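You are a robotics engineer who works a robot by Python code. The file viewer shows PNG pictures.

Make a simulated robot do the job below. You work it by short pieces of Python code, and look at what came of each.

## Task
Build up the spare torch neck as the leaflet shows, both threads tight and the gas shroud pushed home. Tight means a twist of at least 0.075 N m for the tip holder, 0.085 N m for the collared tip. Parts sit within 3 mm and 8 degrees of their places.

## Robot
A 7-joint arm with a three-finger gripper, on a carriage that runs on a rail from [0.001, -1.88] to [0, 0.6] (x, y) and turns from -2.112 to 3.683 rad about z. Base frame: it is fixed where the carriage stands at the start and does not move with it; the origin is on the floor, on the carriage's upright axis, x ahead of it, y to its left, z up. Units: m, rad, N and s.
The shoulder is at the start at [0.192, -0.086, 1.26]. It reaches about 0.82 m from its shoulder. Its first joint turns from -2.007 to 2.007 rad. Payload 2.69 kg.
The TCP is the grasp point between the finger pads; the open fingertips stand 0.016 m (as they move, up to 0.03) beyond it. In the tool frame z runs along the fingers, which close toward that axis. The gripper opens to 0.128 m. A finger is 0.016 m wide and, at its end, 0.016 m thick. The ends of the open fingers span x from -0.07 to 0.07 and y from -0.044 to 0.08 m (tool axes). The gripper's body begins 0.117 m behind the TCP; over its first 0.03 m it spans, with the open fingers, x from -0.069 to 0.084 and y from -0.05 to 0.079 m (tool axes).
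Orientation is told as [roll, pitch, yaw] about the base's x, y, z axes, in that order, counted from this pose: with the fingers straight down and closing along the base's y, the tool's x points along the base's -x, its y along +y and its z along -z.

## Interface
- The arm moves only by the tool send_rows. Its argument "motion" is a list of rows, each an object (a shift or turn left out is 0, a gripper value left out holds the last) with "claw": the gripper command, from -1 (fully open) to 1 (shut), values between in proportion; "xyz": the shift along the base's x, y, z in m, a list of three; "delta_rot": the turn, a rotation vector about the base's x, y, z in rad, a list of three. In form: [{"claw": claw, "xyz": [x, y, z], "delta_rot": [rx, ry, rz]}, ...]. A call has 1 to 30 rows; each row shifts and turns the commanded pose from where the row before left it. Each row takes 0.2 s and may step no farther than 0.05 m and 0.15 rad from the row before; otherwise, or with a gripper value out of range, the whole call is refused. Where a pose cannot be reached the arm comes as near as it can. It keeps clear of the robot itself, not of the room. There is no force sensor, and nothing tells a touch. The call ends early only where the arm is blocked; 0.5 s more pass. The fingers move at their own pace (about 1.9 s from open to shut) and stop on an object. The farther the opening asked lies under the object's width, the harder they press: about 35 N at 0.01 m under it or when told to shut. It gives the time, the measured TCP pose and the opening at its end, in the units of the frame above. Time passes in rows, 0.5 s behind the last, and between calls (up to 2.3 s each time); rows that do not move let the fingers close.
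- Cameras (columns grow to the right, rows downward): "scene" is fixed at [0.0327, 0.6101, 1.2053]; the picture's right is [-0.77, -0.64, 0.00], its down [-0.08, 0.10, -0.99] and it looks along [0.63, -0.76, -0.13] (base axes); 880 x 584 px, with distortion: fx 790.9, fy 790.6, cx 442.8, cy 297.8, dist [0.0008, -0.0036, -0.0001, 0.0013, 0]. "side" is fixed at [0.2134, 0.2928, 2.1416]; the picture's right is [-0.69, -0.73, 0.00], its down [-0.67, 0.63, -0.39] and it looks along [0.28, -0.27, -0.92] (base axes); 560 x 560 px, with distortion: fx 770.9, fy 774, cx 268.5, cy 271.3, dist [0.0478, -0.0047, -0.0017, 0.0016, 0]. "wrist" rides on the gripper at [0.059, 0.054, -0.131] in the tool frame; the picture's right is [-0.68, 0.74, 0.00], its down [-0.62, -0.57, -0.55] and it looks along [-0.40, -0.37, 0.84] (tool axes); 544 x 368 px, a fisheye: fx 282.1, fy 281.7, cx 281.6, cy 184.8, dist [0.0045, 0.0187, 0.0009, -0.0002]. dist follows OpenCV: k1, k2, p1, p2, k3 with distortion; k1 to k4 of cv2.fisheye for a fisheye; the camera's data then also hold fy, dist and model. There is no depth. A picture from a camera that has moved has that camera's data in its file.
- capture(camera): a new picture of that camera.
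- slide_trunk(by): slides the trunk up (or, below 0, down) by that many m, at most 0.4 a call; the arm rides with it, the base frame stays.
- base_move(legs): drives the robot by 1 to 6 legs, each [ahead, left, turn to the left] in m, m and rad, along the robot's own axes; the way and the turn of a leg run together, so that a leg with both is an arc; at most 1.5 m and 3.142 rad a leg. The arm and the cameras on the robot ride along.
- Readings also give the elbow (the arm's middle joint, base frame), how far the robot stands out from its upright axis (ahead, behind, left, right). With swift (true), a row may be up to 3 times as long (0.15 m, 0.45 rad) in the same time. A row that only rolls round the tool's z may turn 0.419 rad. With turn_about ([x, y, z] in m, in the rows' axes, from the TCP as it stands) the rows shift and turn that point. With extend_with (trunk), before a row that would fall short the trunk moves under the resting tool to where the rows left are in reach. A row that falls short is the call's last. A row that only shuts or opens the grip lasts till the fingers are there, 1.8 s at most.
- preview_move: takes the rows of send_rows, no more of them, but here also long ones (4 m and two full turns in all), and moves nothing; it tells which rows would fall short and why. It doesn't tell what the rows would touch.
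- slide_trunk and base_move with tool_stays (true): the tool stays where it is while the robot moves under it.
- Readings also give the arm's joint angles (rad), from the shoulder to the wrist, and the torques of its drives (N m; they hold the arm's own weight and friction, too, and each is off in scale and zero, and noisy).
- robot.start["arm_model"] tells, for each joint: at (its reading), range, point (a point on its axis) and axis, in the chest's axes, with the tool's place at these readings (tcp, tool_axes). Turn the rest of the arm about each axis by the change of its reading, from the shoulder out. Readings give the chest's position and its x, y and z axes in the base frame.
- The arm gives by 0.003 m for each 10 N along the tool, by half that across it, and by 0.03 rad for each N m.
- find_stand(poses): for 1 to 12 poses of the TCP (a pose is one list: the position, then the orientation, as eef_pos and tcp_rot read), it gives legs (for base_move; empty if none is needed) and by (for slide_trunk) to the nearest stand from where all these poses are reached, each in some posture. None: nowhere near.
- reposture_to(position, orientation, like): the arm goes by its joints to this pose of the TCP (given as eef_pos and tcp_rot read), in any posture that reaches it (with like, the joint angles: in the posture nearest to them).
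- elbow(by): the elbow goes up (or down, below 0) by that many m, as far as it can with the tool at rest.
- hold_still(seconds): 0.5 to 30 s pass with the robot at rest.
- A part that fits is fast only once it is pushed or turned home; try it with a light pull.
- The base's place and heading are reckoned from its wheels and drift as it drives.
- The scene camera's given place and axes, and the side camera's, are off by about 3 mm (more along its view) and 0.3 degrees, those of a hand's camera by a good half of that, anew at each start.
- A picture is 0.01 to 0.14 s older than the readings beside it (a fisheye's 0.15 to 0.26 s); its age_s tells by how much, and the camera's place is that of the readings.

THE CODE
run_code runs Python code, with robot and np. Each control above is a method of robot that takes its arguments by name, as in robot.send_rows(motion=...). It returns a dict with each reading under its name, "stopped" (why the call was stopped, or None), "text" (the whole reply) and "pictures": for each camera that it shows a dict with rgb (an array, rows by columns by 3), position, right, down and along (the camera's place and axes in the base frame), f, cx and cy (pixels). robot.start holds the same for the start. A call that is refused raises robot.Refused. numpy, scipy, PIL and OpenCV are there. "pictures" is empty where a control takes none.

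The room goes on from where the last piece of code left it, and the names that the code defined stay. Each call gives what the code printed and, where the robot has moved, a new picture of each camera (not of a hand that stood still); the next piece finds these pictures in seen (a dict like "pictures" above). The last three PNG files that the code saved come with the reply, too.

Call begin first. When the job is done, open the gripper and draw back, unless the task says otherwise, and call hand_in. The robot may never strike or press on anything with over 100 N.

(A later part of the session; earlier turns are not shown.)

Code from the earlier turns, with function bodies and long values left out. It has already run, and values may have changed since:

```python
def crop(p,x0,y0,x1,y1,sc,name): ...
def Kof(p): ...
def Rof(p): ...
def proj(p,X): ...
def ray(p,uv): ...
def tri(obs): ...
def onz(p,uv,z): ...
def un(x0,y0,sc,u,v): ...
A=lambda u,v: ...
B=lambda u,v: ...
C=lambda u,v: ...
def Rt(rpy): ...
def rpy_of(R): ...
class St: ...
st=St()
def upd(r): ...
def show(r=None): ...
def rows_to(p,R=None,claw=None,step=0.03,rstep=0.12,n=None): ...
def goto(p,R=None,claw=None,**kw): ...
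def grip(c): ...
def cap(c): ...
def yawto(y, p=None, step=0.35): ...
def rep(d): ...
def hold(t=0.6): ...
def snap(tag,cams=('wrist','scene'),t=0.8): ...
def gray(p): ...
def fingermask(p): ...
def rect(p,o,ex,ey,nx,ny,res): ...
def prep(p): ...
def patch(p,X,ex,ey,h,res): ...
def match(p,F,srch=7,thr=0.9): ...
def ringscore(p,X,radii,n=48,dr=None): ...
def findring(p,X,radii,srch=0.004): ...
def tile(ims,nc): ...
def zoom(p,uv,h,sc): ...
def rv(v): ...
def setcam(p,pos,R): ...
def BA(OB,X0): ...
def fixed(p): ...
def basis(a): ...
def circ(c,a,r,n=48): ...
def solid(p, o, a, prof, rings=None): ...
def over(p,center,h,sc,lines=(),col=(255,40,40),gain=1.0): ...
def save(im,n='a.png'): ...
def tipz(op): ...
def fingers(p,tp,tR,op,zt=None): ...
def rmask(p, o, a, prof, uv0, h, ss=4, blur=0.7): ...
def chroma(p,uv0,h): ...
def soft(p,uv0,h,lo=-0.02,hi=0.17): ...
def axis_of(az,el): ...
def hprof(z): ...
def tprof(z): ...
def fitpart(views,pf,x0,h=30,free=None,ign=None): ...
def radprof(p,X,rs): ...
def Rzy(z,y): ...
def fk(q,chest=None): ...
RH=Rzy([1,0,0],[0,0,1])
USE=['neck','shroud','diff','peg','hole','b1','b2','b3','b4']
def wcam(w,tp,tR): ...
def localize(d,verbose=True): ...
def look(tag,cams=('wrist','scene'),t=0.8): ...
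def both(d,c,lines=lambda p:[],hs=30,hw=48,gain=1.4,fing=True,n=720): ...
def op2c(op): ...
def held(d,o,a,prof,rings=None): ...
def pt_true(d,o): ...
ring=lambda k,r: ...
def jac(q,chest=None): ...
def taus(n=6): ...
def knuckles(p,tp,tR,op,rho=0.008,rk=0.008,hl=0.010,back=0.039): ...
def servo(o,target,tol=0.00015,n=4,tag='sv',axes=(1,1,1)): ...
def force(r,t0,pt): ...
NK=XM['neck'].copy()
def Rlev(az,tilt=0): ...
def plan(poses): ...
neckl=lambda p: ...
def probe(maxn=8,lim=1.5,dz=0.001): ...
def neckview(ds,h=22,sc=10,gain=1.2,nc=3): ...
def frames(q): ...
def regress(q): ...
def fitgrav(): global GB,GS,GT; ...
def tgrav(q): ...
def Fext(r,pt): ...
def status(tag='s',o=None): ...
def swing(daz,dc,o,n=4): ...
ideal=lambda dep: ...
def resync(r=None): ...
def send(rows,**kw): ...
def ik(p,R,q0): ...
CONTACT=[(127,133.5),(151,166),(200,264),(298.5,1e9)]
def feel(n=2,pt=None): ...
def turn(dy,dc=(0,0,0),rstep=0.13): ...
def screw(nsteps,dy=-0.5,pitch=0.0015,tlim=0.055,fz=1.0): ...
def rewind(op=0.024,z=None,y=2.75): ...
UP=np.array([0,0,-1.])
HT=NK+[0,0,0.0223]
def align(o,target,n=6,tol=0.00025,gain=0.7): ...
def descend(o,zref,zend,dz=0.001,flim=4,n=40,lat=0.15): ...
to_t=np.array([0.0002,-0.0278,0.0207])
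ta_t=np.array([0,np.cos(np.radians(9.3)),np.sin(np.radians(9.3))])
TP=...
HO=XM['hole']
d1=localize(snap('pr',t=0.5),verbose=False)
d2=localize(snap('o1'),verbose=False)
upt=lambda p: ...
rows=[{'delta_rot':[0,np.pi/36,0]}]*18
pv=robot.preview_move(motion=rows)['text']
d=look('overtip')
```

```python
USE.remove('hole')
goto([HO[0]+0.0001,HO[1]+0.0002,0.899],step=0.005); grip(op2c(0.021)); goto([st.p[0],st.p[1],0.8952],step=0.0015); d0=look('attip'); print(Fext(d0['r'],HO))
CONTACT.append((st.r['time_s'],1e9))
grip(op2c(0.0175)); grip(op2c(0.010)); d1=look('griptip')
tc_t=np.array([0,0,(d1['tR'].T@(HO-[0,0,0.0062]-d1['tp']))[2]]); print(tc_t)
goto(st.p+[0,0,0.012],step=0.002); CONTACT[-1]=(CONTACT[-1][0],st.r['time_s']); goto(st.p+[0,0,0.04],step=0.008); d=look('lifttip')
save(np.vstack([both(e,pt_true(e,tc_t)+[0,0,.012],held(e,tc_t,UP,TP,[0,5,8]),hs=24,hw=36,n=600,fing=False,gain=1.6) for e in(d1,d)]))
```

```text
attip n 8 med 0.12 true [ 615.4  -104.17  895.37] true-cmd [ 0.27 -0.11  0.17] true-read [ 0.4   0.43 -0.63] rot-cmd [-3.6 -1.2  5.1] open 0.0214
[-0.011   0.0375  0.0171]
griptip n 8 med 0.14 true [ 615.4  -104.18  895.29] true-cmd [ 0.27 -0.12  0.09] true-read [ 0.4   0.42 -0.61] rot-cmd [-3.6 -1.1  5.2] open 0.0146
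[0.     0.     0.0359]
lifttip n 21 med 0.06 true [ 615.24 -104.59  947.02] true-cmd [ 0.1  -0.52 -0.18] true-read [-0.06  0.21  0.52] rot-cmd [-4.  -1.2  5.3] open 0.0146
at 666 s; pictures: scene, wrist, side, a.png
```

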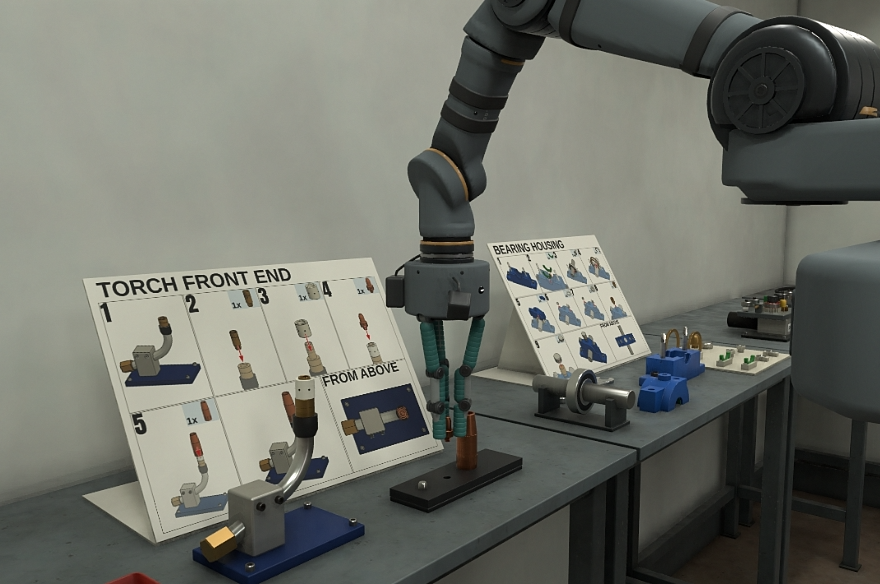

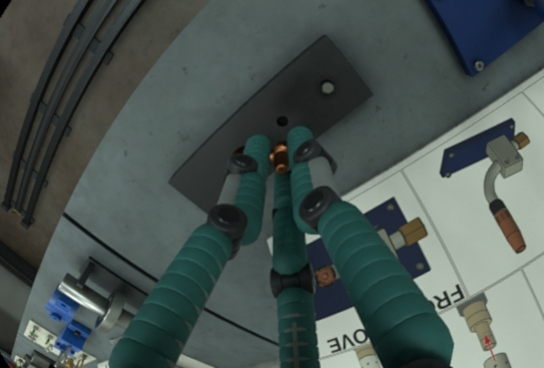

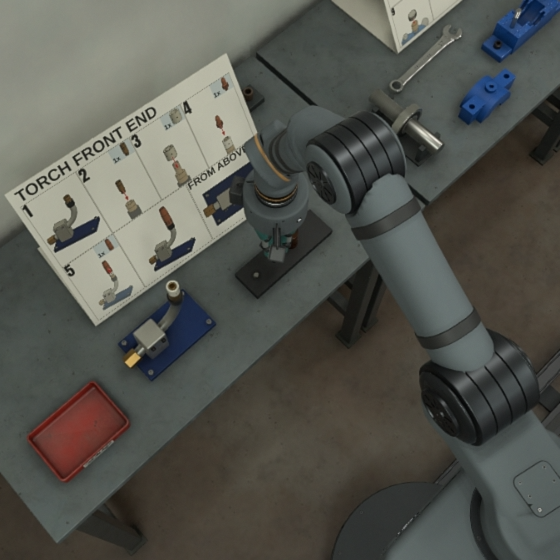

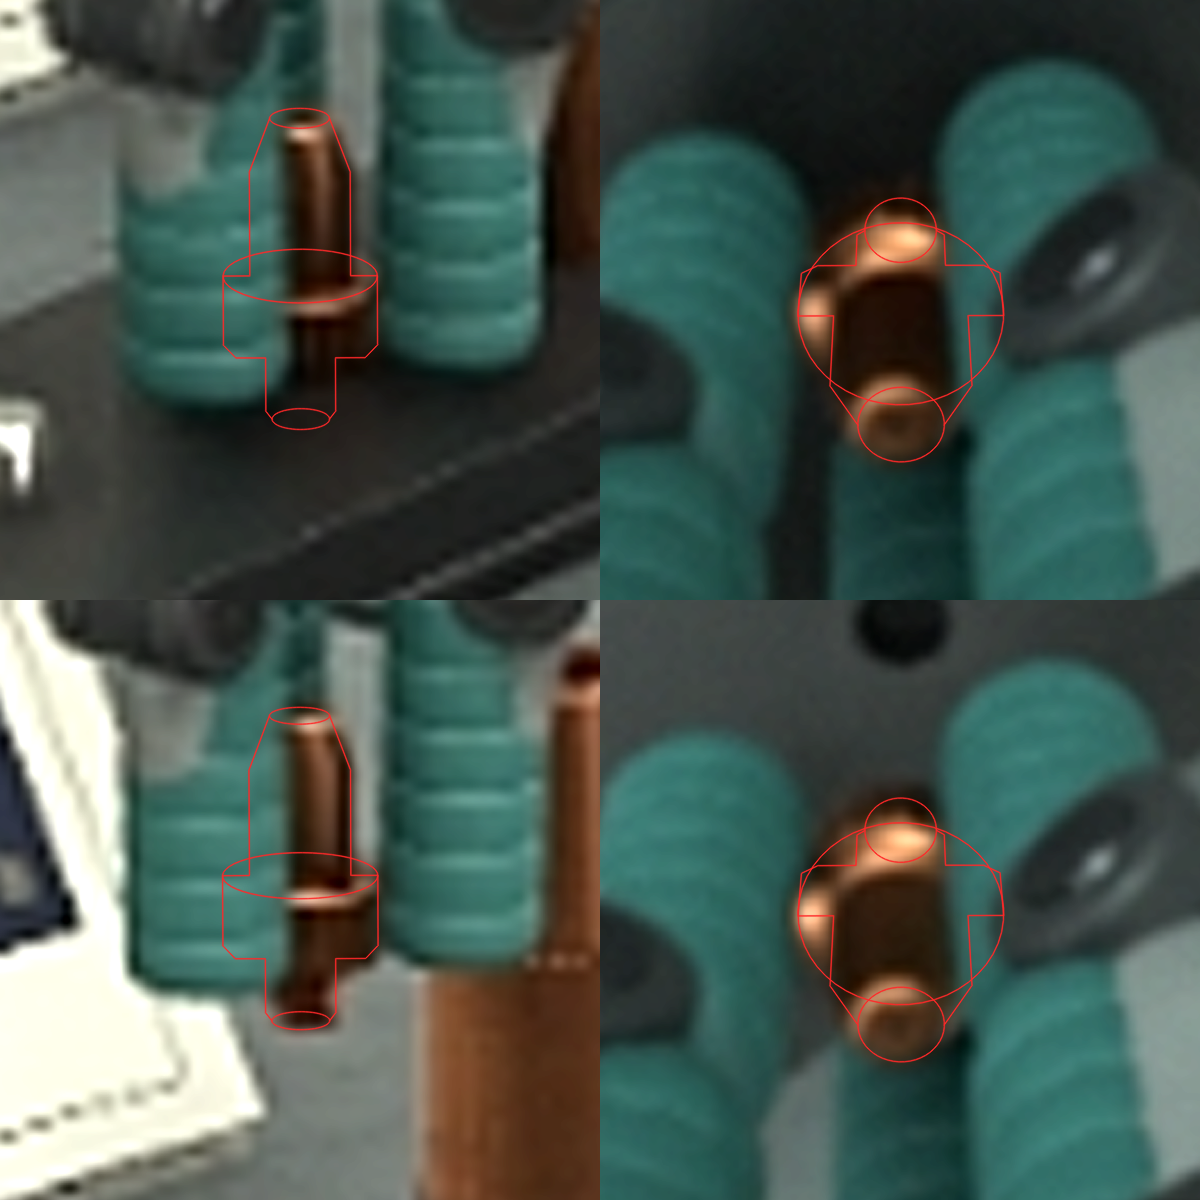

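```python
st.R=rv([-0.003,-0.002,0.005])@st.R
goto([st.p[0],st.p[1],1.09],Rt([0,0,0]),step=0.018); goto([NK[0],NK[1],1.09],step=0.018); st.yaw=0; yawto(2.7,step=0.3)
goto(HT+[0.0003,0,0.0359+0.012],step=0.006); goto(HT+[0.0003,0,0.0359+0.003],step=0.003)
d=align(tc_t,HT+[0,0,0.003],n=4,tol=0.0004); fitgrav(); show(); print(Fext(d['r'],HT))
stack=lambda p:solid(p,NK,[0,0,1],[(0,.0102),(.02,.0102),(.02001,.0058),(.0223,.0058)],[1,3])
save(both(d,HT+[0,0,.005],lambda p:held(d,tc_t,UP,TP,[0,5,8])(p)+stack(p),hs=26,hw=36,fing=False,gain=1.15))
```

```text
err [ 0.46  0.97 -0.56] tilt [-8.1  2.4]
  err [-0.52  0.31 -0.62] tilt [-8.   2.3]
  err [ 0.18 -0.45 -0.56] tilt [-8.1  2.2]
  err [-0.57  0.37  0.59] tilt [-8.   2.1]
243 resid sd [0.2072 0.2313 0.1977 0.153  0.0789 0.063  0.0295] [1.     1.     0.9393 0.693  1.2322 1.0128 0.9993] [ 0.2301  0.3089  0.646   0.2968  0.0113  0.0646 -0.005 ]
t 680.1 pos [0.646, 0.0918, 1.058] rot [0.002, -0.008, 2.693] open 0.0146 
 q [0.195, -0.466, 0.846, 1.33, -0.305, 1.138, -2.733] tau [0.28, 0.27, -15.11, -3.82, -0.01, 0.12, -0.04] cmd [0.6453 0.0913 1.0598] [0.  0.  2.7]
[ 0.0741  0.0276 -0.0934]
at 680 s; pictures: scene, wrist, side, a.png
```

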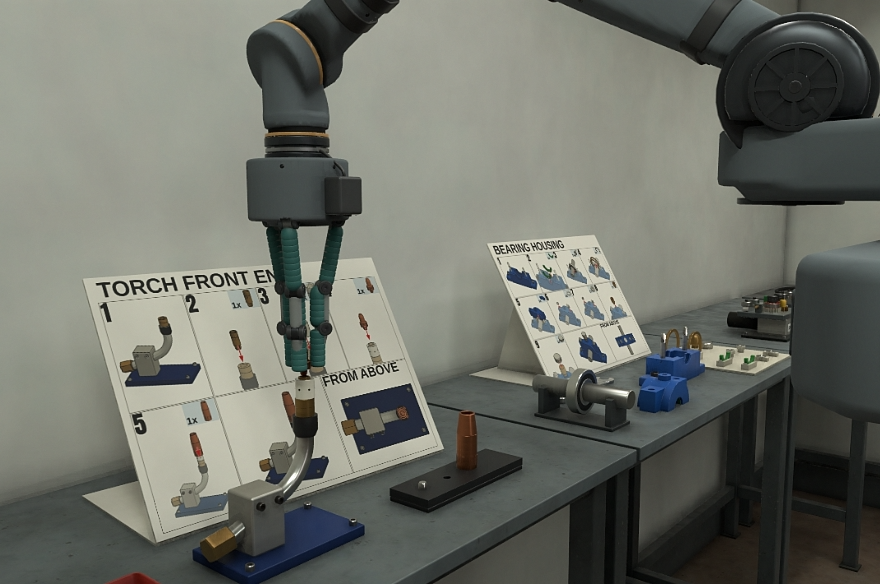

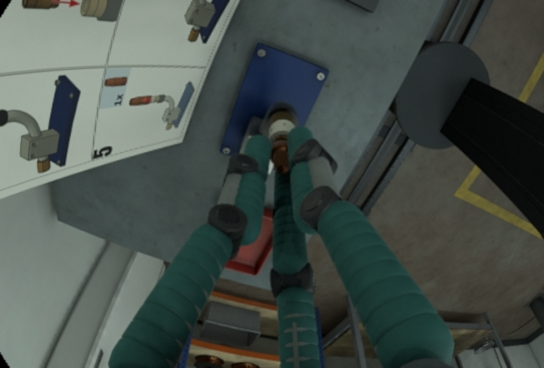

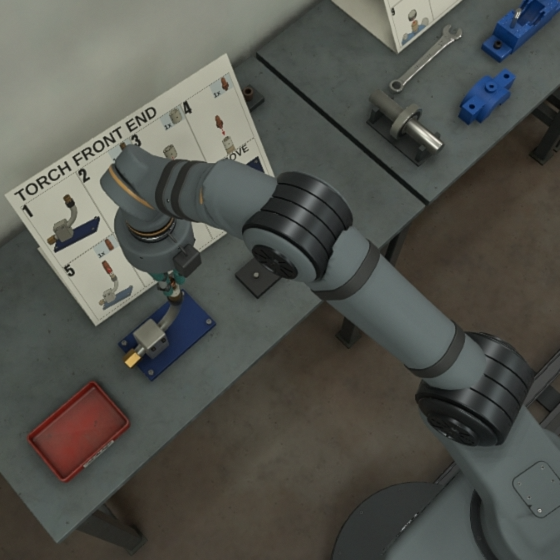

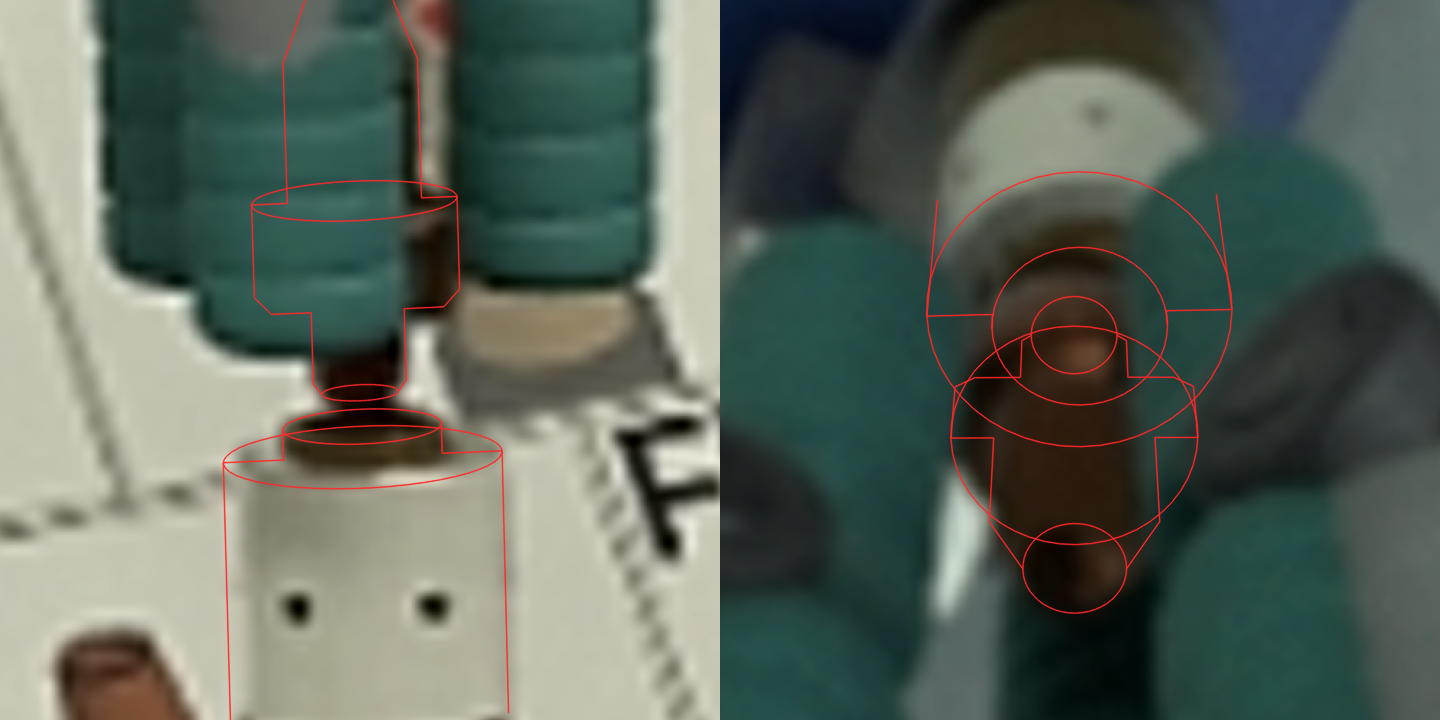

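```python
CONTACT.append((st.r['time_s'],1e9))
goto(st.p+[-0.0005,0.0,0],n=2)
hit=descend(tc_t,HT[2],-0.005,dz=0.0008,flim=2.5); d=look('t1'); print(hit,(pt_true(d,tc_t)-HT)*1e3)
save(both(d,HT+[0,0,.005],lambda p:held(d,tc_t,UP,TP,[0,5,8])(p)+stack(p),hs=26,hw=36,fing=False,gain=1.15))
```

```text
cmd [-0.12  0.59] hc 1.4 h 1.4 F [-0.1 -0.1 -0.4] op 0.0146
cmd [-0.13  0.57] hc 0.6 h 0.2 F [ 0.2  0.9 -0.3] op 0.0146
cmd [-0.11  0.7 ] hc -0.2 h 0.1 F [ 0.1  0.2 -0. ] op 0.0146
cmd [-0.09  0.74] hc -1.0 h -0.4 F [ 0.   0.9 -0.7] op 0.0146
cmd [-0.09  0.88] hc -1.8 h -0.4 F [0.1 0.3 2.5] op 0.0146
cmd [-0.08  0.92] hc -2.6 h -0.5 F [ 1.1 -1.   4.3] op 0.0146
t1 n 27 med 0.08 true [ 644.81   90.56 1057.29] true-cmd [-0.05 -1.11  2.28] true-read [ 0.81 -0.04  0.09] rot-cmd [ 1.4  3.1 -9.7] open 0.0146
True [-0.2354 -0.1446 -0.3621]
at 688 s; pictures: scene, wrist, side, a.png
```

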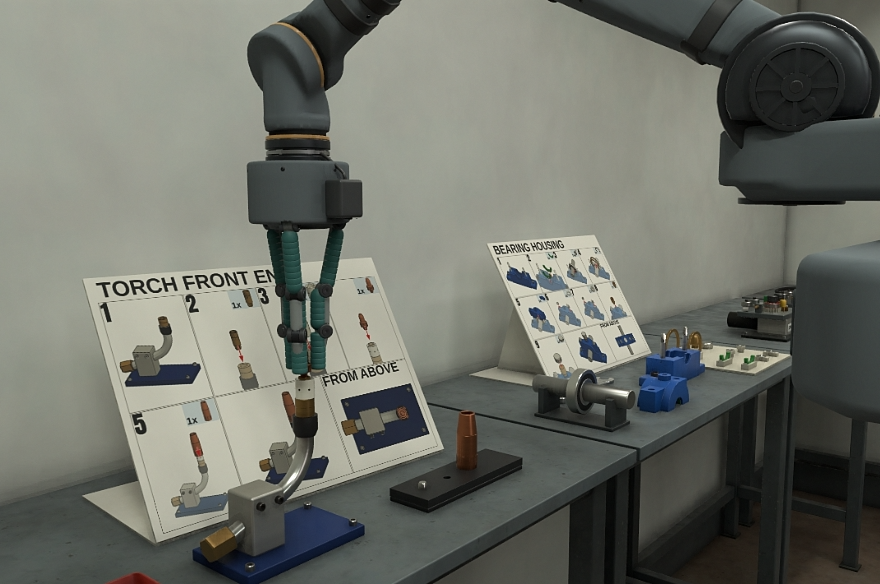

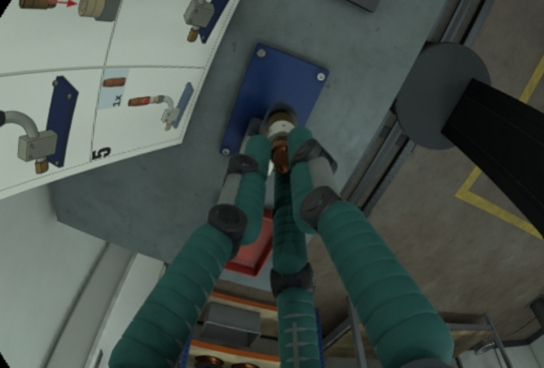

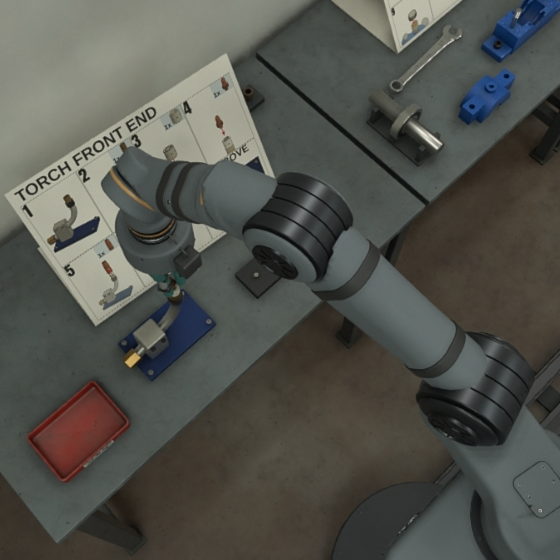

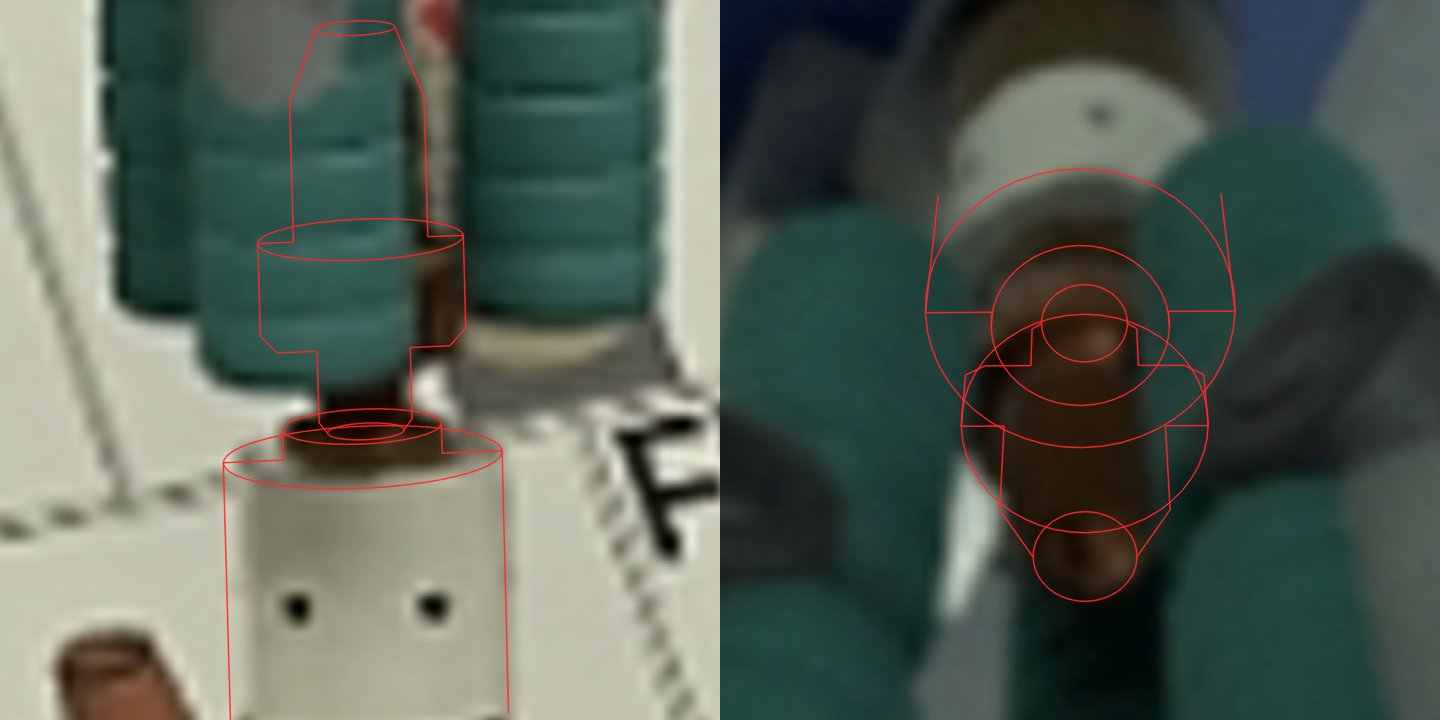

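```python
goto(st.p+[0.0001,-0.0004,0.0004],n=2)
hit=screw(11,dy=-0.48,pitch=0.0013,fz=2.5,tlim=0.09); d=look('t2'); print(hit,(pt_true(d,tc_t)-HT)*1e3)
for i in range(6):
    goto(st.p+[0,0,0.0008],n=2); e=localize(snap('pull',t=0.5),verbose=False); F=Fext(e['r'],HT); print('pull',((pt_true(e,tc_t)-HT)*1e3).round(2),F.round(1))
    if F[2]<-2.5: break
save(both(e,HT+[0,0,.005],lambda p:held(e,tc_t,UP,TP,[0,5,8])(p)+stack(p),hs=26,hw=36,fing=False,gain=1.15))
```

```text
start F [2.1 1.3 2. ] t7 -0.030 op 0.0146 [0.644, 0.0906, 1.0572]
yaw 2.22 q7 -2.255 cmd [ 0.28  0.67 55.79] rz 57.6 F [0.8 0.1 2.4] t7 0.010 (0.03) op 0.0146
yaw 1.74 q7 -1.777 cmd [ 0.37  0.68 55.68] rz 57.5 F [0.4 0.4 2.2] t7 0.015 (0.01) op 0.0146
yaw 1.26 q7 -1.304 cmd [ 0.43  0.73 55.56] rz 57.4 F [0.9 0.2 2.4] t7 -0.000 (0.03) op 0.0146
yaw 0.78 q7 -0.838 cmd [ 0.54  0.75 55.45] rz 57.3 F [ 0.5 -0.1  2.8] t7 0.030 (0.04) op 0.0146
yaw 0.30 q7 -0.363 cmd [ 0.6   0.74 55.38] rz 56.7 F [0.9 0.3 2.1] t7 -0.000 (0.03) op 0.0146
yaw -0.18 q7 0.094 cmd [ 0.71  0.78 55.25] rz 56.6 F [0.1 0.1 0.1] t7 -0.050 (0.05) op 0.0146
yaw -0.66 q7 0.56 cmd [ 0.72  0.8  54.95] rz 56.5 F [0.3 0.  2.2] t7 -0.010 (0.03) op 0.0146
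yaw -1.14 q7 1.026 cmd [ 0.76  0.8  54.83] rz 56.4 F [ 0.6 -0.2  2.3] t7 0.035 (0.04) op 0.0146
yaw -1.62 q7 1.48 cmd [ 0.83  0.77 54.72] rz 56.3 F [ 1.  -0.1  2.4] t7 0.015 (0.05) op 0.0146
yaw -2.10 q7 1.932 cmd [ 0.95  0.76 54.61] rz 56.2 F [1.  0.2 2.8] t7 -0.020 (0.04) op 0.0146
yaw -2.58 q7 2.382 cmd [ 1.07  0.78 54.53] rz 56.7 F [0.5 0.1 0.1] t7 -0.015 (0.02) op 0.0146
t2 n 9 med 0.22 true [ 645.19   90.78 1055.33] true-cmd [-0.82 -0.76  1.31] true-read [-0.71  0.78 -0.87] rot-cmd [-2.7 -1.  -3.2] open 0.0146
False [ 0.286  -0.0768 -2.3288]
pull [ 0.29 -0.08 -2.34] [0.2 0.2 0.1]
pull [-0.11 -0.25 -2.39] [-0.6  0.1 -2. ]
pull [ 0.13 -0.34 -2.29] [-0.9  0.  -4.5]
at 717 s; pictures: scene, wrist, side, a.png
```

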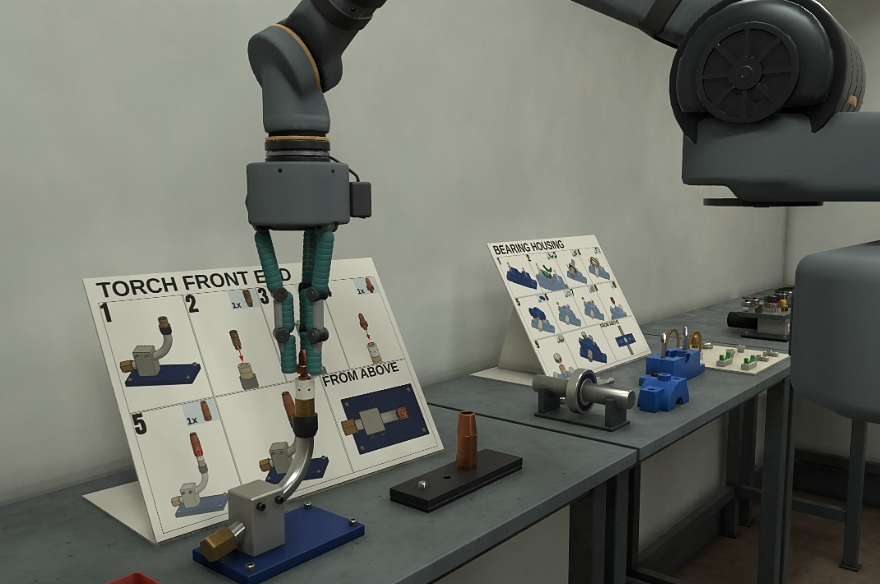

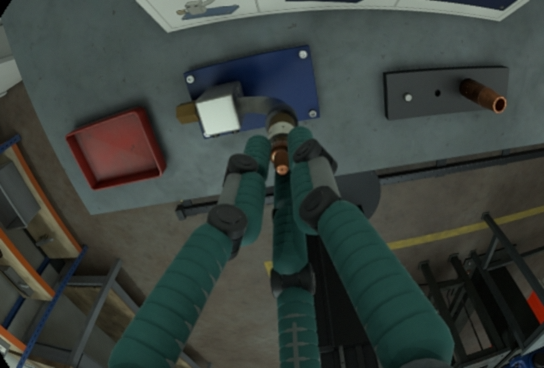

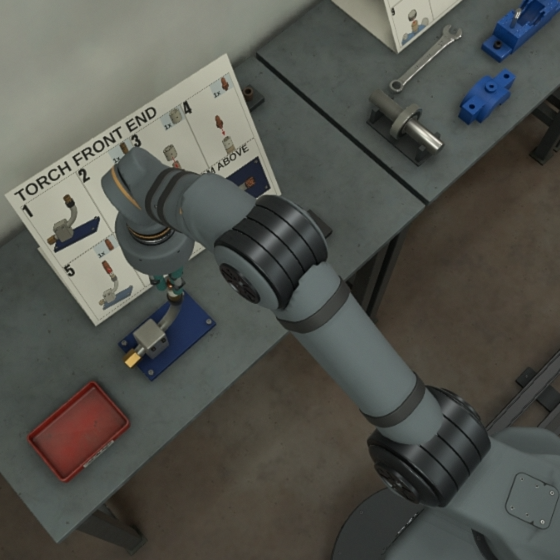

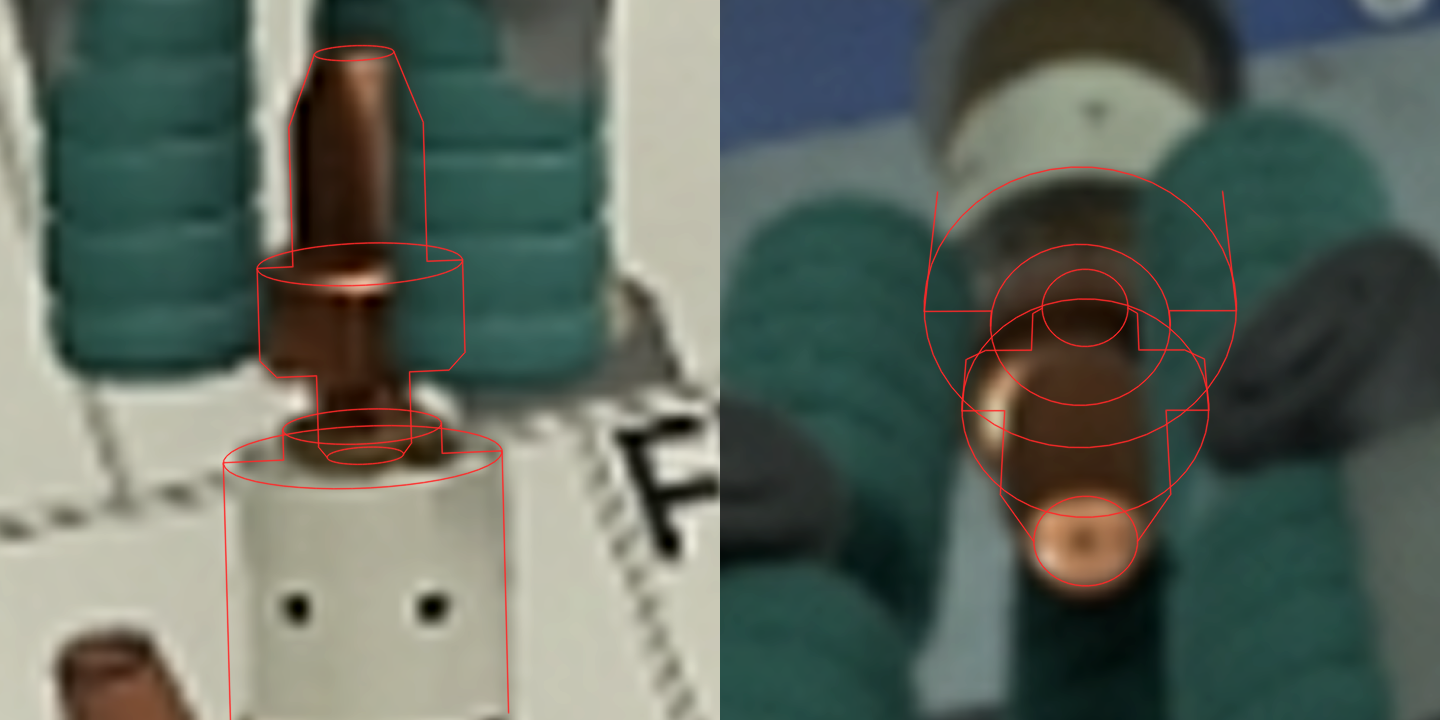

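```python
goto(st.p+[0,0,-0.0017],n=2)
def rewind2(ztrue,y=2.7,op=0.025):
    grip(op2c(op)); yawto(y,step=0.3)
    d=localize(snap('rw',t=0.6),verbose=False); e=np.array([NK[0]-0.0001,NK[1]-0.0001,ztrue])-d['tp']; print('rewind err',(e*1e3).round(2))
    goto(st.p+e*[0.7,0.7,1],n=2); return d
def tipview(ds,dep):
    return tile([over(e['S'],HT+[0,0,0.005],22,10,solid(e['S'],HT-[0,0,dep],[0,0,1],TP,[5,8])+stack(e['S']),gain=1.15) for e in ds],3)
ds=[]; dep=0.0023
for k in range(2):
    rewind2(HT[2]+0.0349-dep); grip(op2c(0.019)); grip(op2c(0.010)); a=look('s0')
    hit=screw(11,dy=-0.48,pitch=0.0016,fz=0.5,tlim=0.05); b=look('s1'); ds.append(b)
    dep+=a['tp'][2]-b['tp'][2]; print('depth',dep)
    if hit: break
save(tipview(ds,0.0062))
```

```text
rewind err [ 0.58  0.15 -1.9 ]
s0 n 27 med 0.09 true [ 644.96   90.47 1054.36] true-cmd [-1.45 -1.17  1.55] true-read [0.06 0.07 1.26] rot-cmd [ 2.8  3.3 -9. ] open 0.0147
start F [-2.  -0.  -0.1] t7 -0.005 op 0.0147 [0.6449, 0.0904, 1.0531]
yaw 2.22 q7 -2.251 cmd [ 1.24  0.89 53.16] rz 53.5 F [-0.1  0.3  0.2] t7 -0.035 (0.02) op 0.0147
yaw 1.74 q7 -1.784 cmd [ 1.22  0.93 53.02] rz 53.4 F [-0.1 -0.1  0.1] t7 -0.005 (0.04) op 0.0147
yaw 1.26 q7 -1.312 cmd [ 1.22  0.91 52.87] rz 53.3 F [-0.2  0.1 -0.1] t7 -0.060 (0.02) op 0.0147
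yaw 0.78 q7 -0.841 cmd [ 1.2   0.92 52.7 ] rz 53.2 F [0.1 0.2 0.3] t7 -0.035 (-0.01) op 0.0147
yaw 0.30 q7 -0.374 cmd [ 1.21  0.94 52.56] rz 53.2 F [-0.2 -0.1  0. ] t7 -0.020 (0.04) op 0.0147
yaw -0.18 q7 0.089 cmd [ 1.19  0.93 52.4 ] rz 53.1 F [-0.2 -0.1  0. ] t7 -0.030 (0.00) op 0.0147
yaw -0.66 q7 0.55 cmd [ 1.17  0.93 52.24] rz 54.2 F [-1.3 -0.1 -4.2] t7 -0.005 (-0.05) op 0.0147
yaw -1.14 q7 1.011 cmd [ 1.01  0.92 51.74] rz 54.2 F [-1.   0.  -2.3] t7 -0.055 (0.01) op 0.0147
yaw -1.62 q7 1.473 cmd [ 0.9   0.92 51.39] rz 54.2 F [-0.7 -0.  -2.5] t7 -0.055 (-0.04) op 0.0147
yaw -2.10 q7 1.925 cmd [ 0.82  0.92 51.03] rz 54.1 F [-1.  -0.  -2.9] t7 -0.035 (0.02) op 0.0147
yaw -2.58 q7 2.382 cmd [ 0.69  0.91 50.63] rz 53.9 F [ 0.1 -0.   2.2] t7 -0.000 (0.01) op 0.0147
s1 n 9 med 0.17 true [ 645.23   90.23 1052.76] true-cmd [-0.4  -1.44  2.65] true-read [ 0.83 -0.37 -0.64] rot-cmd [  0.    1.8 -13.7] open 0.0147
depth 0.0039015294169051674
rewind err [-0.98  0.56 -0.64]
s0 n 27 med 0.06 true [ 645.04   90.57 1052.21] true-cmd [ 0.09 -1.5   2.74] true-read [-0.16  0.07  0.81] rot-cmd [  0.    3.1 -10.2] open 0.0146
start F [ 0.6 -0.6 -0.1] t7 -0.000 op 0.0146 [0.6452, 0.0905, 1.0514]
yaw 2.22 q7 -2.239 cmd [ 0.08  1.23 49.82] rz 51.8 F [ 1.9 -1.9 -0. ] t7 -0.005 (0.01) op 0.0146
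yaw 1.74 q7 -1.78 cmd [ 0.31  1.01 49.65] rz 51.7 F [0.1 0.1 0.3] t7 -0.015 (0.00) op 0.0146
yaw 1.26 q7 -1.311 cmd [ 0.31  1.02 49.51] rz 51.7 F [-0.8 -0.1 -2.3] t7 -0.045 (-0.07) op 0.0146
yaw 0.78 q7 -0.846 cmd [ 0.22  1.01 49.17] rz 51.6 F [-0.8 -0.1 -2.2] t7 -0.050 (-0.02) op 0.0146
yaw 0.30 q7 -0.38 cmd [ 0.12  1.   48.83] rz 51.8 F [-0.8  0.1 -2.2] t7 -0.050 (0.04) op 0.0146
yaw -0.18 q7 0.113 cmd [ 0.02  1.   48.49] rz 51.7 F [-0.2 -0.1 -0. ] t7 -0.025 (0.03) op 0.0146
yaw -0.66 q7 0.576 cmd [ 0.    0.99 48.32] rz 51.6 F [-0.   0.   0.2] t7 -0.040 (0.00) op 0.0146
yaw -1.14 q7 1.035 cmd [-0.01  1.   48.18] rz 51.5 F [-0.1  0.   0.2] t7 -0.050 (0.01) op 0.0146
yaw -1.62 q7 1.491 cmd [-0.02  1.   48.03] rz 51.4 F [ 0.  -0.  -0.1] t7 -0.030 (0.03) op 0.0146
yaw -2.10 q7 1.946 cmd [-0.01  1.   47.87] rz 51.3 F [ 0.  -0.  -0.2] t7 -0.040 (0.02) op 0.0146
yaw -2.58 q7 2.402 cmd [-0.01  0.99 47.69] rz 50.5 F [-0. -0. -0.] t7 -0.025 (0.02) op 0.0146
s1 n 10 med 0.17 true [ 645.33   90.27 1050.23] true-cmd [ 0.4  -1.47  3.06] true-read [ 0.23 -0.43  0.23] rot-cmd [  2.1   2.1 -12.1] open 0.0146
depth 0.005880273897501485
at 786 s; pictures: scene, wrist, side, a.png
```

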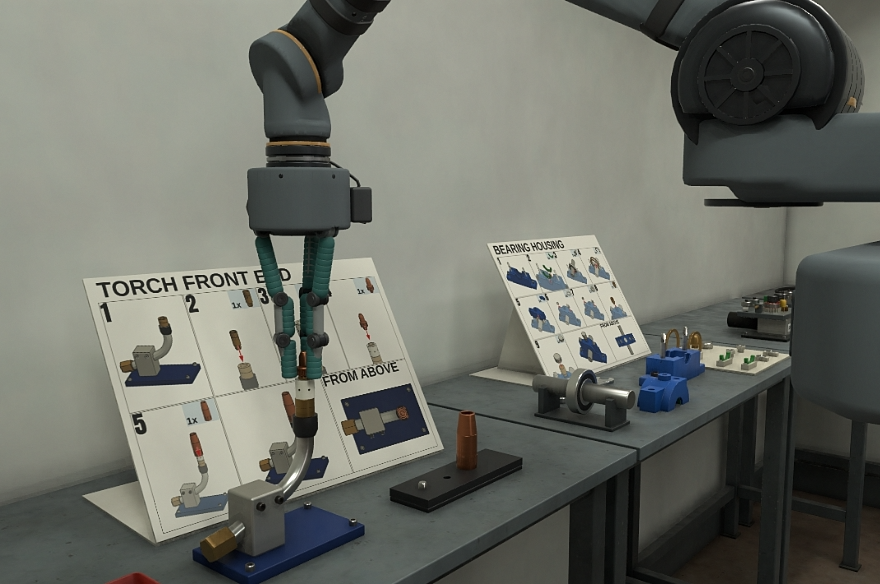

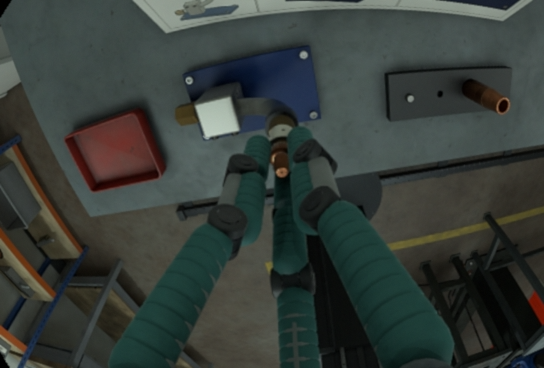

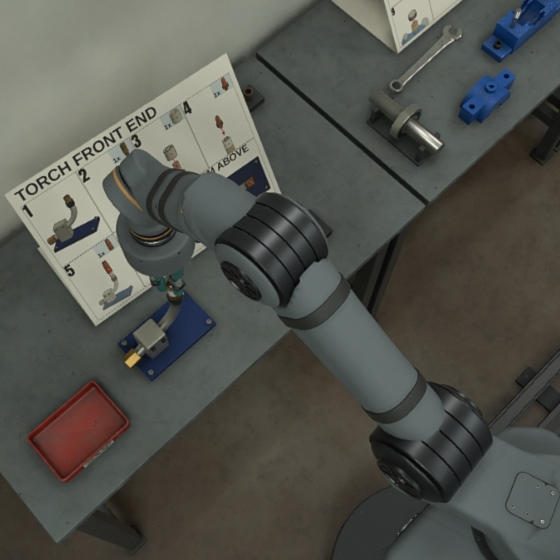

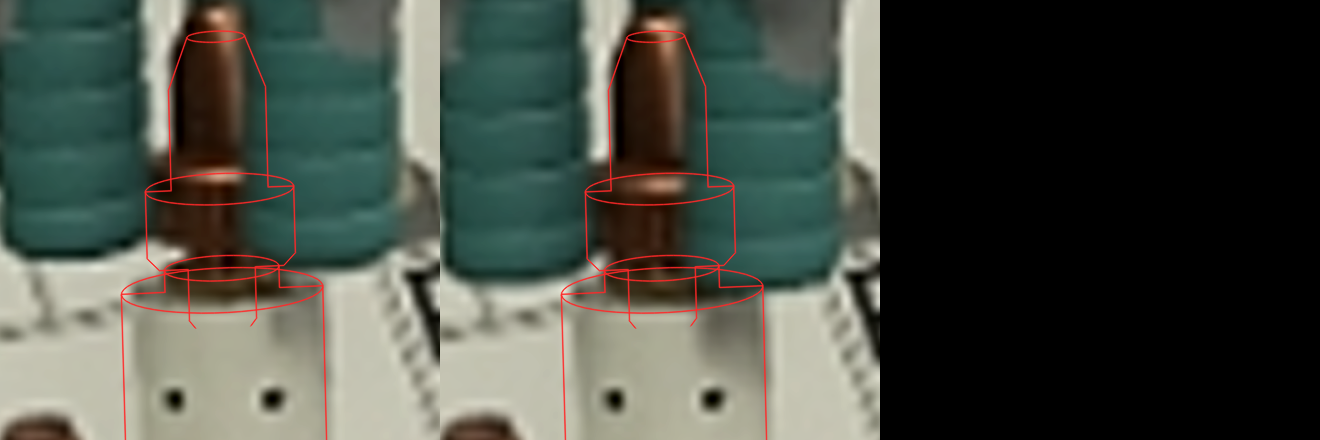

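```python
ds=[]
for k in range(2):
    rewind2(NK[2]+0.0525-0.0005*k); grip(op2c(0.019)); grip(op2c(0.010)); a=look('s0')
    hit=screw(11,dy=-0.48,pitch=0.00125 if k==0 else 0.0008,fz=0.0,tlim=0.045); b=look('s1'); ds.append(b)
    if hit: break
save(tipview(ds,0.0062))
```

```text
rewind err [ 0.3  -0.17  0.67]
s0 n 27 med 0.08 true [ 644.88   90.62 1051.28] true-cmd [-0.26 -1.01  3.44] true-read [-0.32 -0.28  0.98] rot-cmd [ -1.7   0.9 -13.6] open 0.0151
start F [ 0.1 -0.1 -0.1] t7 -0.020 op 0.0151 [0.6452, 0.0909, 1.0503]
yaw 2.22 q7 -2.234 cmd [ 0.21  0.87 48.26] rz 50.7 F [ 0.1  0.  -0. ] t7 -0.010 (0.02) op 0.0151
yaw 1.74 q7 -1.772 cmd [ 0.22  0.87 48.16] rz 50.6 F [-0.8 -0.  -2.3] t7 -0.035 (-0.02) op 0.0151
yaw 1.26 q7 -1.297 cmd [ 0.12  0.86 47.88] rz 50.6 F [-0.9 -0.1 -2.4] t7 -0.025 (0.05) op 0.0151
yaw 0.78 q7 -0.833 cmd [ 0.01  0.86 47.59] rz 50.5 F [-1.  -0.1 -2.3] t7 -0.030 (0.00) op 0.0151
yaw 0.30 q7 -0.361 cmd [-0.12  0.84 47.31] rz 50.4 F [-0.7 -0.1 -2.1] t7 -0.005 (0.08) op 0.0151
yaw -0.18 q7 0.103 cmd [-0.21  0.83 47.04] rz 50.3 F [-0.3 -0.1  0.2] t7 -0.025 (-0.04) op 0.0151
yaw -0.66 q7 0.572 cmd [-0.25  0.82 46.96] rz 50.2 F [0.7 0.  2.1] t7 -0.000 (0.04) op 0.0151
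yaw -1.14 q7 1.037 cmd [-0.17  0.82 47.04] rz 50.1 F [0.8 0.  2.1] t7 0.010 (0.02) op 0.0151
yaw -1.62 q7 1.492 cmd [-0.07  0.83 47.11] rz 50.0 F [ 0.6 -0.1  2.4] t7 -0.005 (0.02) op 0.0151
yaw -2.10 q7 1.95 cmd [ 0.01  0.81 47.21] rz 50.3 F [0.5 0.2 2.3] t7 -0.000 (0.02) op 0.0151
yaw -2.58 q7 2.398 cmd [ 0.07  0.83 47.3 ] rz 50.2 F [0.1 0.2 0. ] t7 -0.065 (0.04) op 0.0151
s1 n 10 med 0.17 true [ 645.05   90.48 1049.52] true-cmd [ 0.04 -1.11  2.74] true-read [ 0.15 -0.32 -0.18] rot-cmd [ -0.7  -2.  -15.9] open 0.0151
rewind err [-0.46  0.06  1.28]
s0 n 27 med 0.07 true [ 645.27   90.41 1051.42] true-cmd [ 0.58 -1.22  3.36] true-read [0.47 0.51 0.72] rot-cmd [  0.4   6.2 -15.9] open 0.0147
start F [ 0.2  0.1 -0.1] t7 -0.020 op 0.0147 [0.6448, 0.0899, 1.0507]
yaw 2.22 q7 -2.246 cmd [-0.23  0.89 48.51] rz 51.1 F [0.3 0.2 0.3] t7 -0.030 (0.04) op 0.0147
yaw 1.74 q7 -1.773 cmd [-0.19  0.92 48.48] rz 51.0 F [ 0.  -0.1  0.1] t7 -0.015 (0.02) op 0.0147
yaw 1.26 q7 -1.306 cmd [-0.19  0.9  48.42] rz 50.9 F [ 0.  -0.  -0.1] t7 -0.030 (0.01) op 0.0147
yaw 0.78 q7 -0.834 cmd [-0.19  0.9  48.35] rz 50.8 F [0.1 0.1 0.1] t7 -0.025 (0.04) op 0.0147
yaw 0.30 q7 -0.368 cmd [-0.18  0.91 48.3 ] rz 50.4 F [-0.7 -0.1 -2.3] t7 -0.000 (-0.07) op 0.0147
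yaw -0.18 q7 0.098 cmd [-0.27  0.9  48.05] rz 50.4 F [-0.9 -0.2 -2.3] t7 -0.040 (0.04) op 0.0148
yaw -0.66 q7 0.579 cmd [-0.37  0.87 47.81] rz 50.3 F [-0.9 -0.1 -2.2] t7 -0.045 (0.01) op 0.0148
yaw -1.14 q7 1.035 cmd [-0.48  0.86 47.58] rz 50.3 F [-0.8 -0.4 -1.9] t7 -0.015 (0.05) op 0.0148
yaw -1.62 q7 1.503 cmd [-0.58  0.82 47.37] rz 50.3 F [0.2 0.1 2.1] t7 -0.010 (0.03) op 0.0148
yaw -2.10 q7 1.962 cmd [-0.56  0.83 47.48] rz 50.0 F [ 0.1 -0.1 -0. ] t7 0.012 (0.09) op 0.0148
yaw -2.58 q7 2.412 cmd [-0.55  0.82 47.41] rz 50.0 F [ 0.3 -0.4  0.3] t7 -0.005 (0.07) op 0.0148
s1 n 10 med 0.17 true [ 645.08   90.41 1049.23] true-cmd [ 0.69 -1.16  2.34] true-read [-0.92 -1.09 -0.27] rot-cmd [ -0.2  -1.1 -18.4] open 0.0148
at 856 s; pictures: scene, wrist, side, a.png
```

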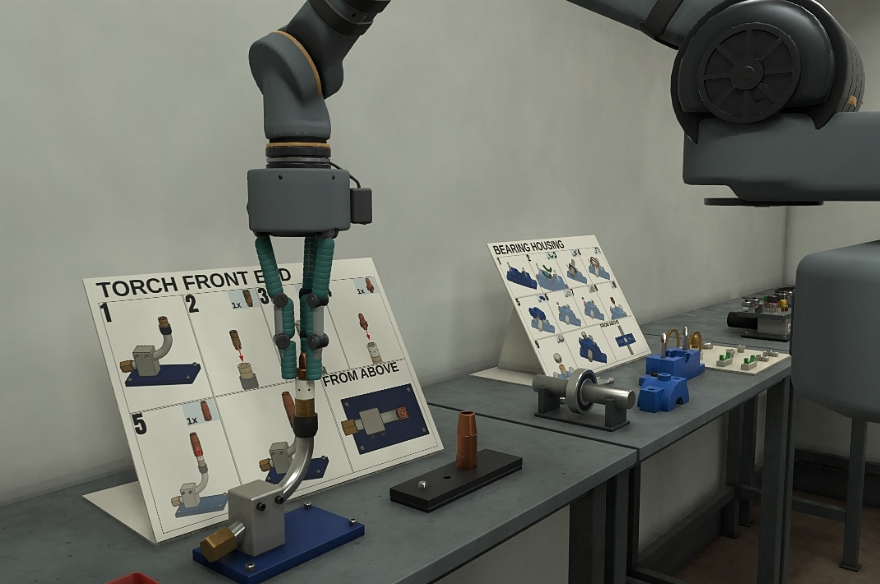

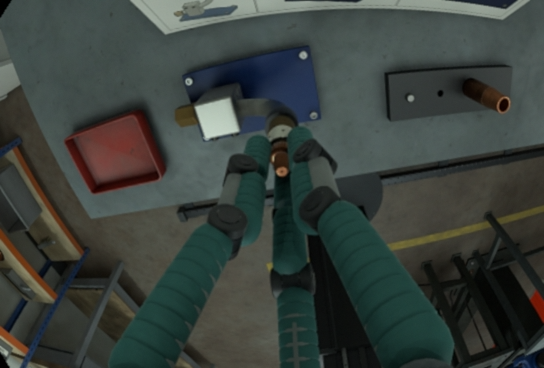

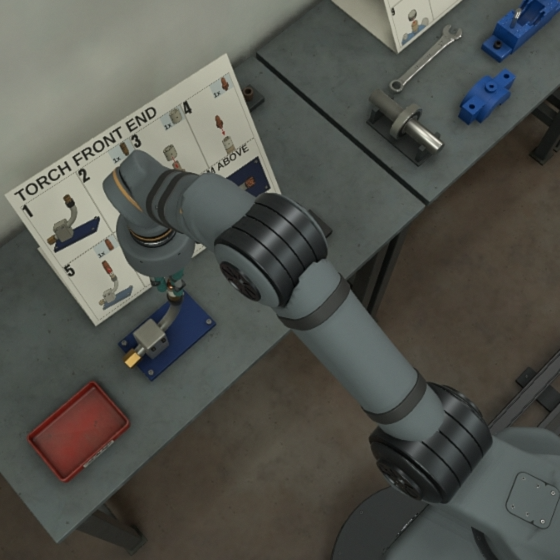

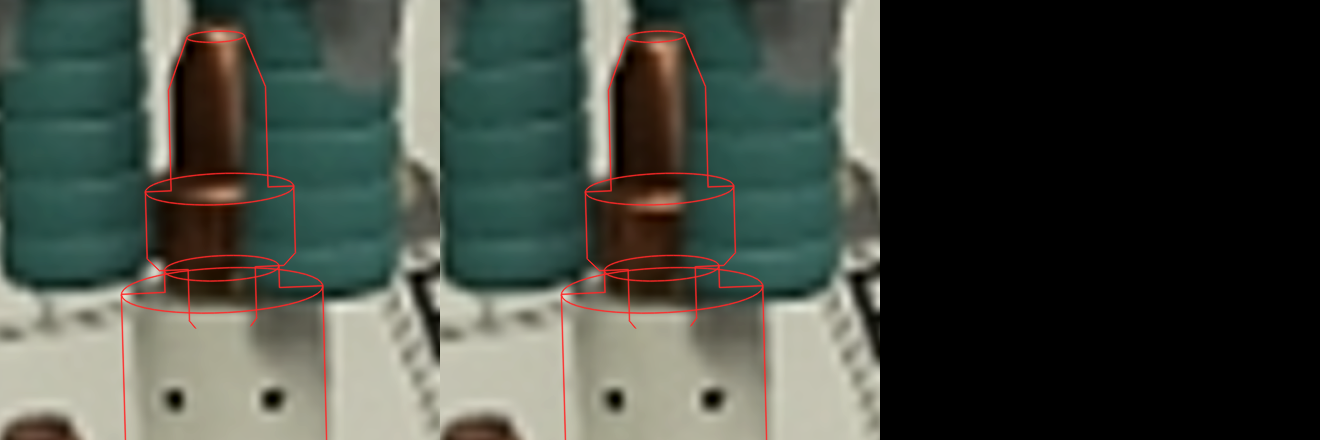

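```python
rewind2(NK[2]+0.0517,y=1.6); grip(op2c(0.019)); grip(op2c(0.010)); d0=look('s0'); grip(1.0); F,t7,r=feel(); print(F.round(1),t7,r['opening'])
for i in range(24):
    dc=np.clip(F*0.1,-0.3,0.3)*1e-3
    turn(-0.05,dc); a=st.r['joint torques'][6]; F,t7,r=feel(1); print('yaw %.2f'%st.yaw,r['tcp_rot'][2],'t7 move %.2f rest %.2f'%(a,t7),'F',F.round(1),r['opening'])
    if (a+t7)/2>0.165: break
F,t7,r=feel(4); print('held',t7)
d=look('e')
save(tipview([d0,d],0.0062))
```

```text
rewind err [ 0.51 -0.36  1.55]
s0 n 41 med 0.06 true [ 644.69   90.57 1050.61] true-cmd [-0.06 -0.75  2.16] true-read [-0.21  0.47  1.01] rot-cmd [  6.1  -0.2 -21.3] open 0.0147
[-0.2  0.6  0.1] -0.005343609214716197 0.0147
yaw 1.55 1.54 t7 move 0.13 rest 0.10 F [ 0.3  0.1 -0.4] 0.0147
yaw 1.50 1.49 t7 move 0.12 rest 0.10 F [ 0.3 -0.1 -0.1] 0.0147
yaw 1.45 1.438 t7 move 0.16 rest 0.11 F [ 0.3 -0.  -0.4] 0.0147
yaw 1.40 1.388 t7 move 0.11 rest 0.10 F [ 0.5  0.3 -0.4] 0.0144
yaw 1.35 1.341 t7 move 0.12 rest 0.14 F [ 0.2  0.2 -0.5] 0.0151
yaw 1.30 1.29 t7 move 0.16 rest 0.18 F [ 0.7 -0.  -0.2] 0.0151
held 0.17230193210535172
e n 54 med 0.06 true [ 644.95   90.88 1050.65] true-cmd [ 0.06 -0.55  2.37] true-read [0.15 0.58 1.15] rot-cmd [  3.6   0.1 -11.3] open 0.0151
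at 873 s; pictures: scene, wrist, side, a.png
```

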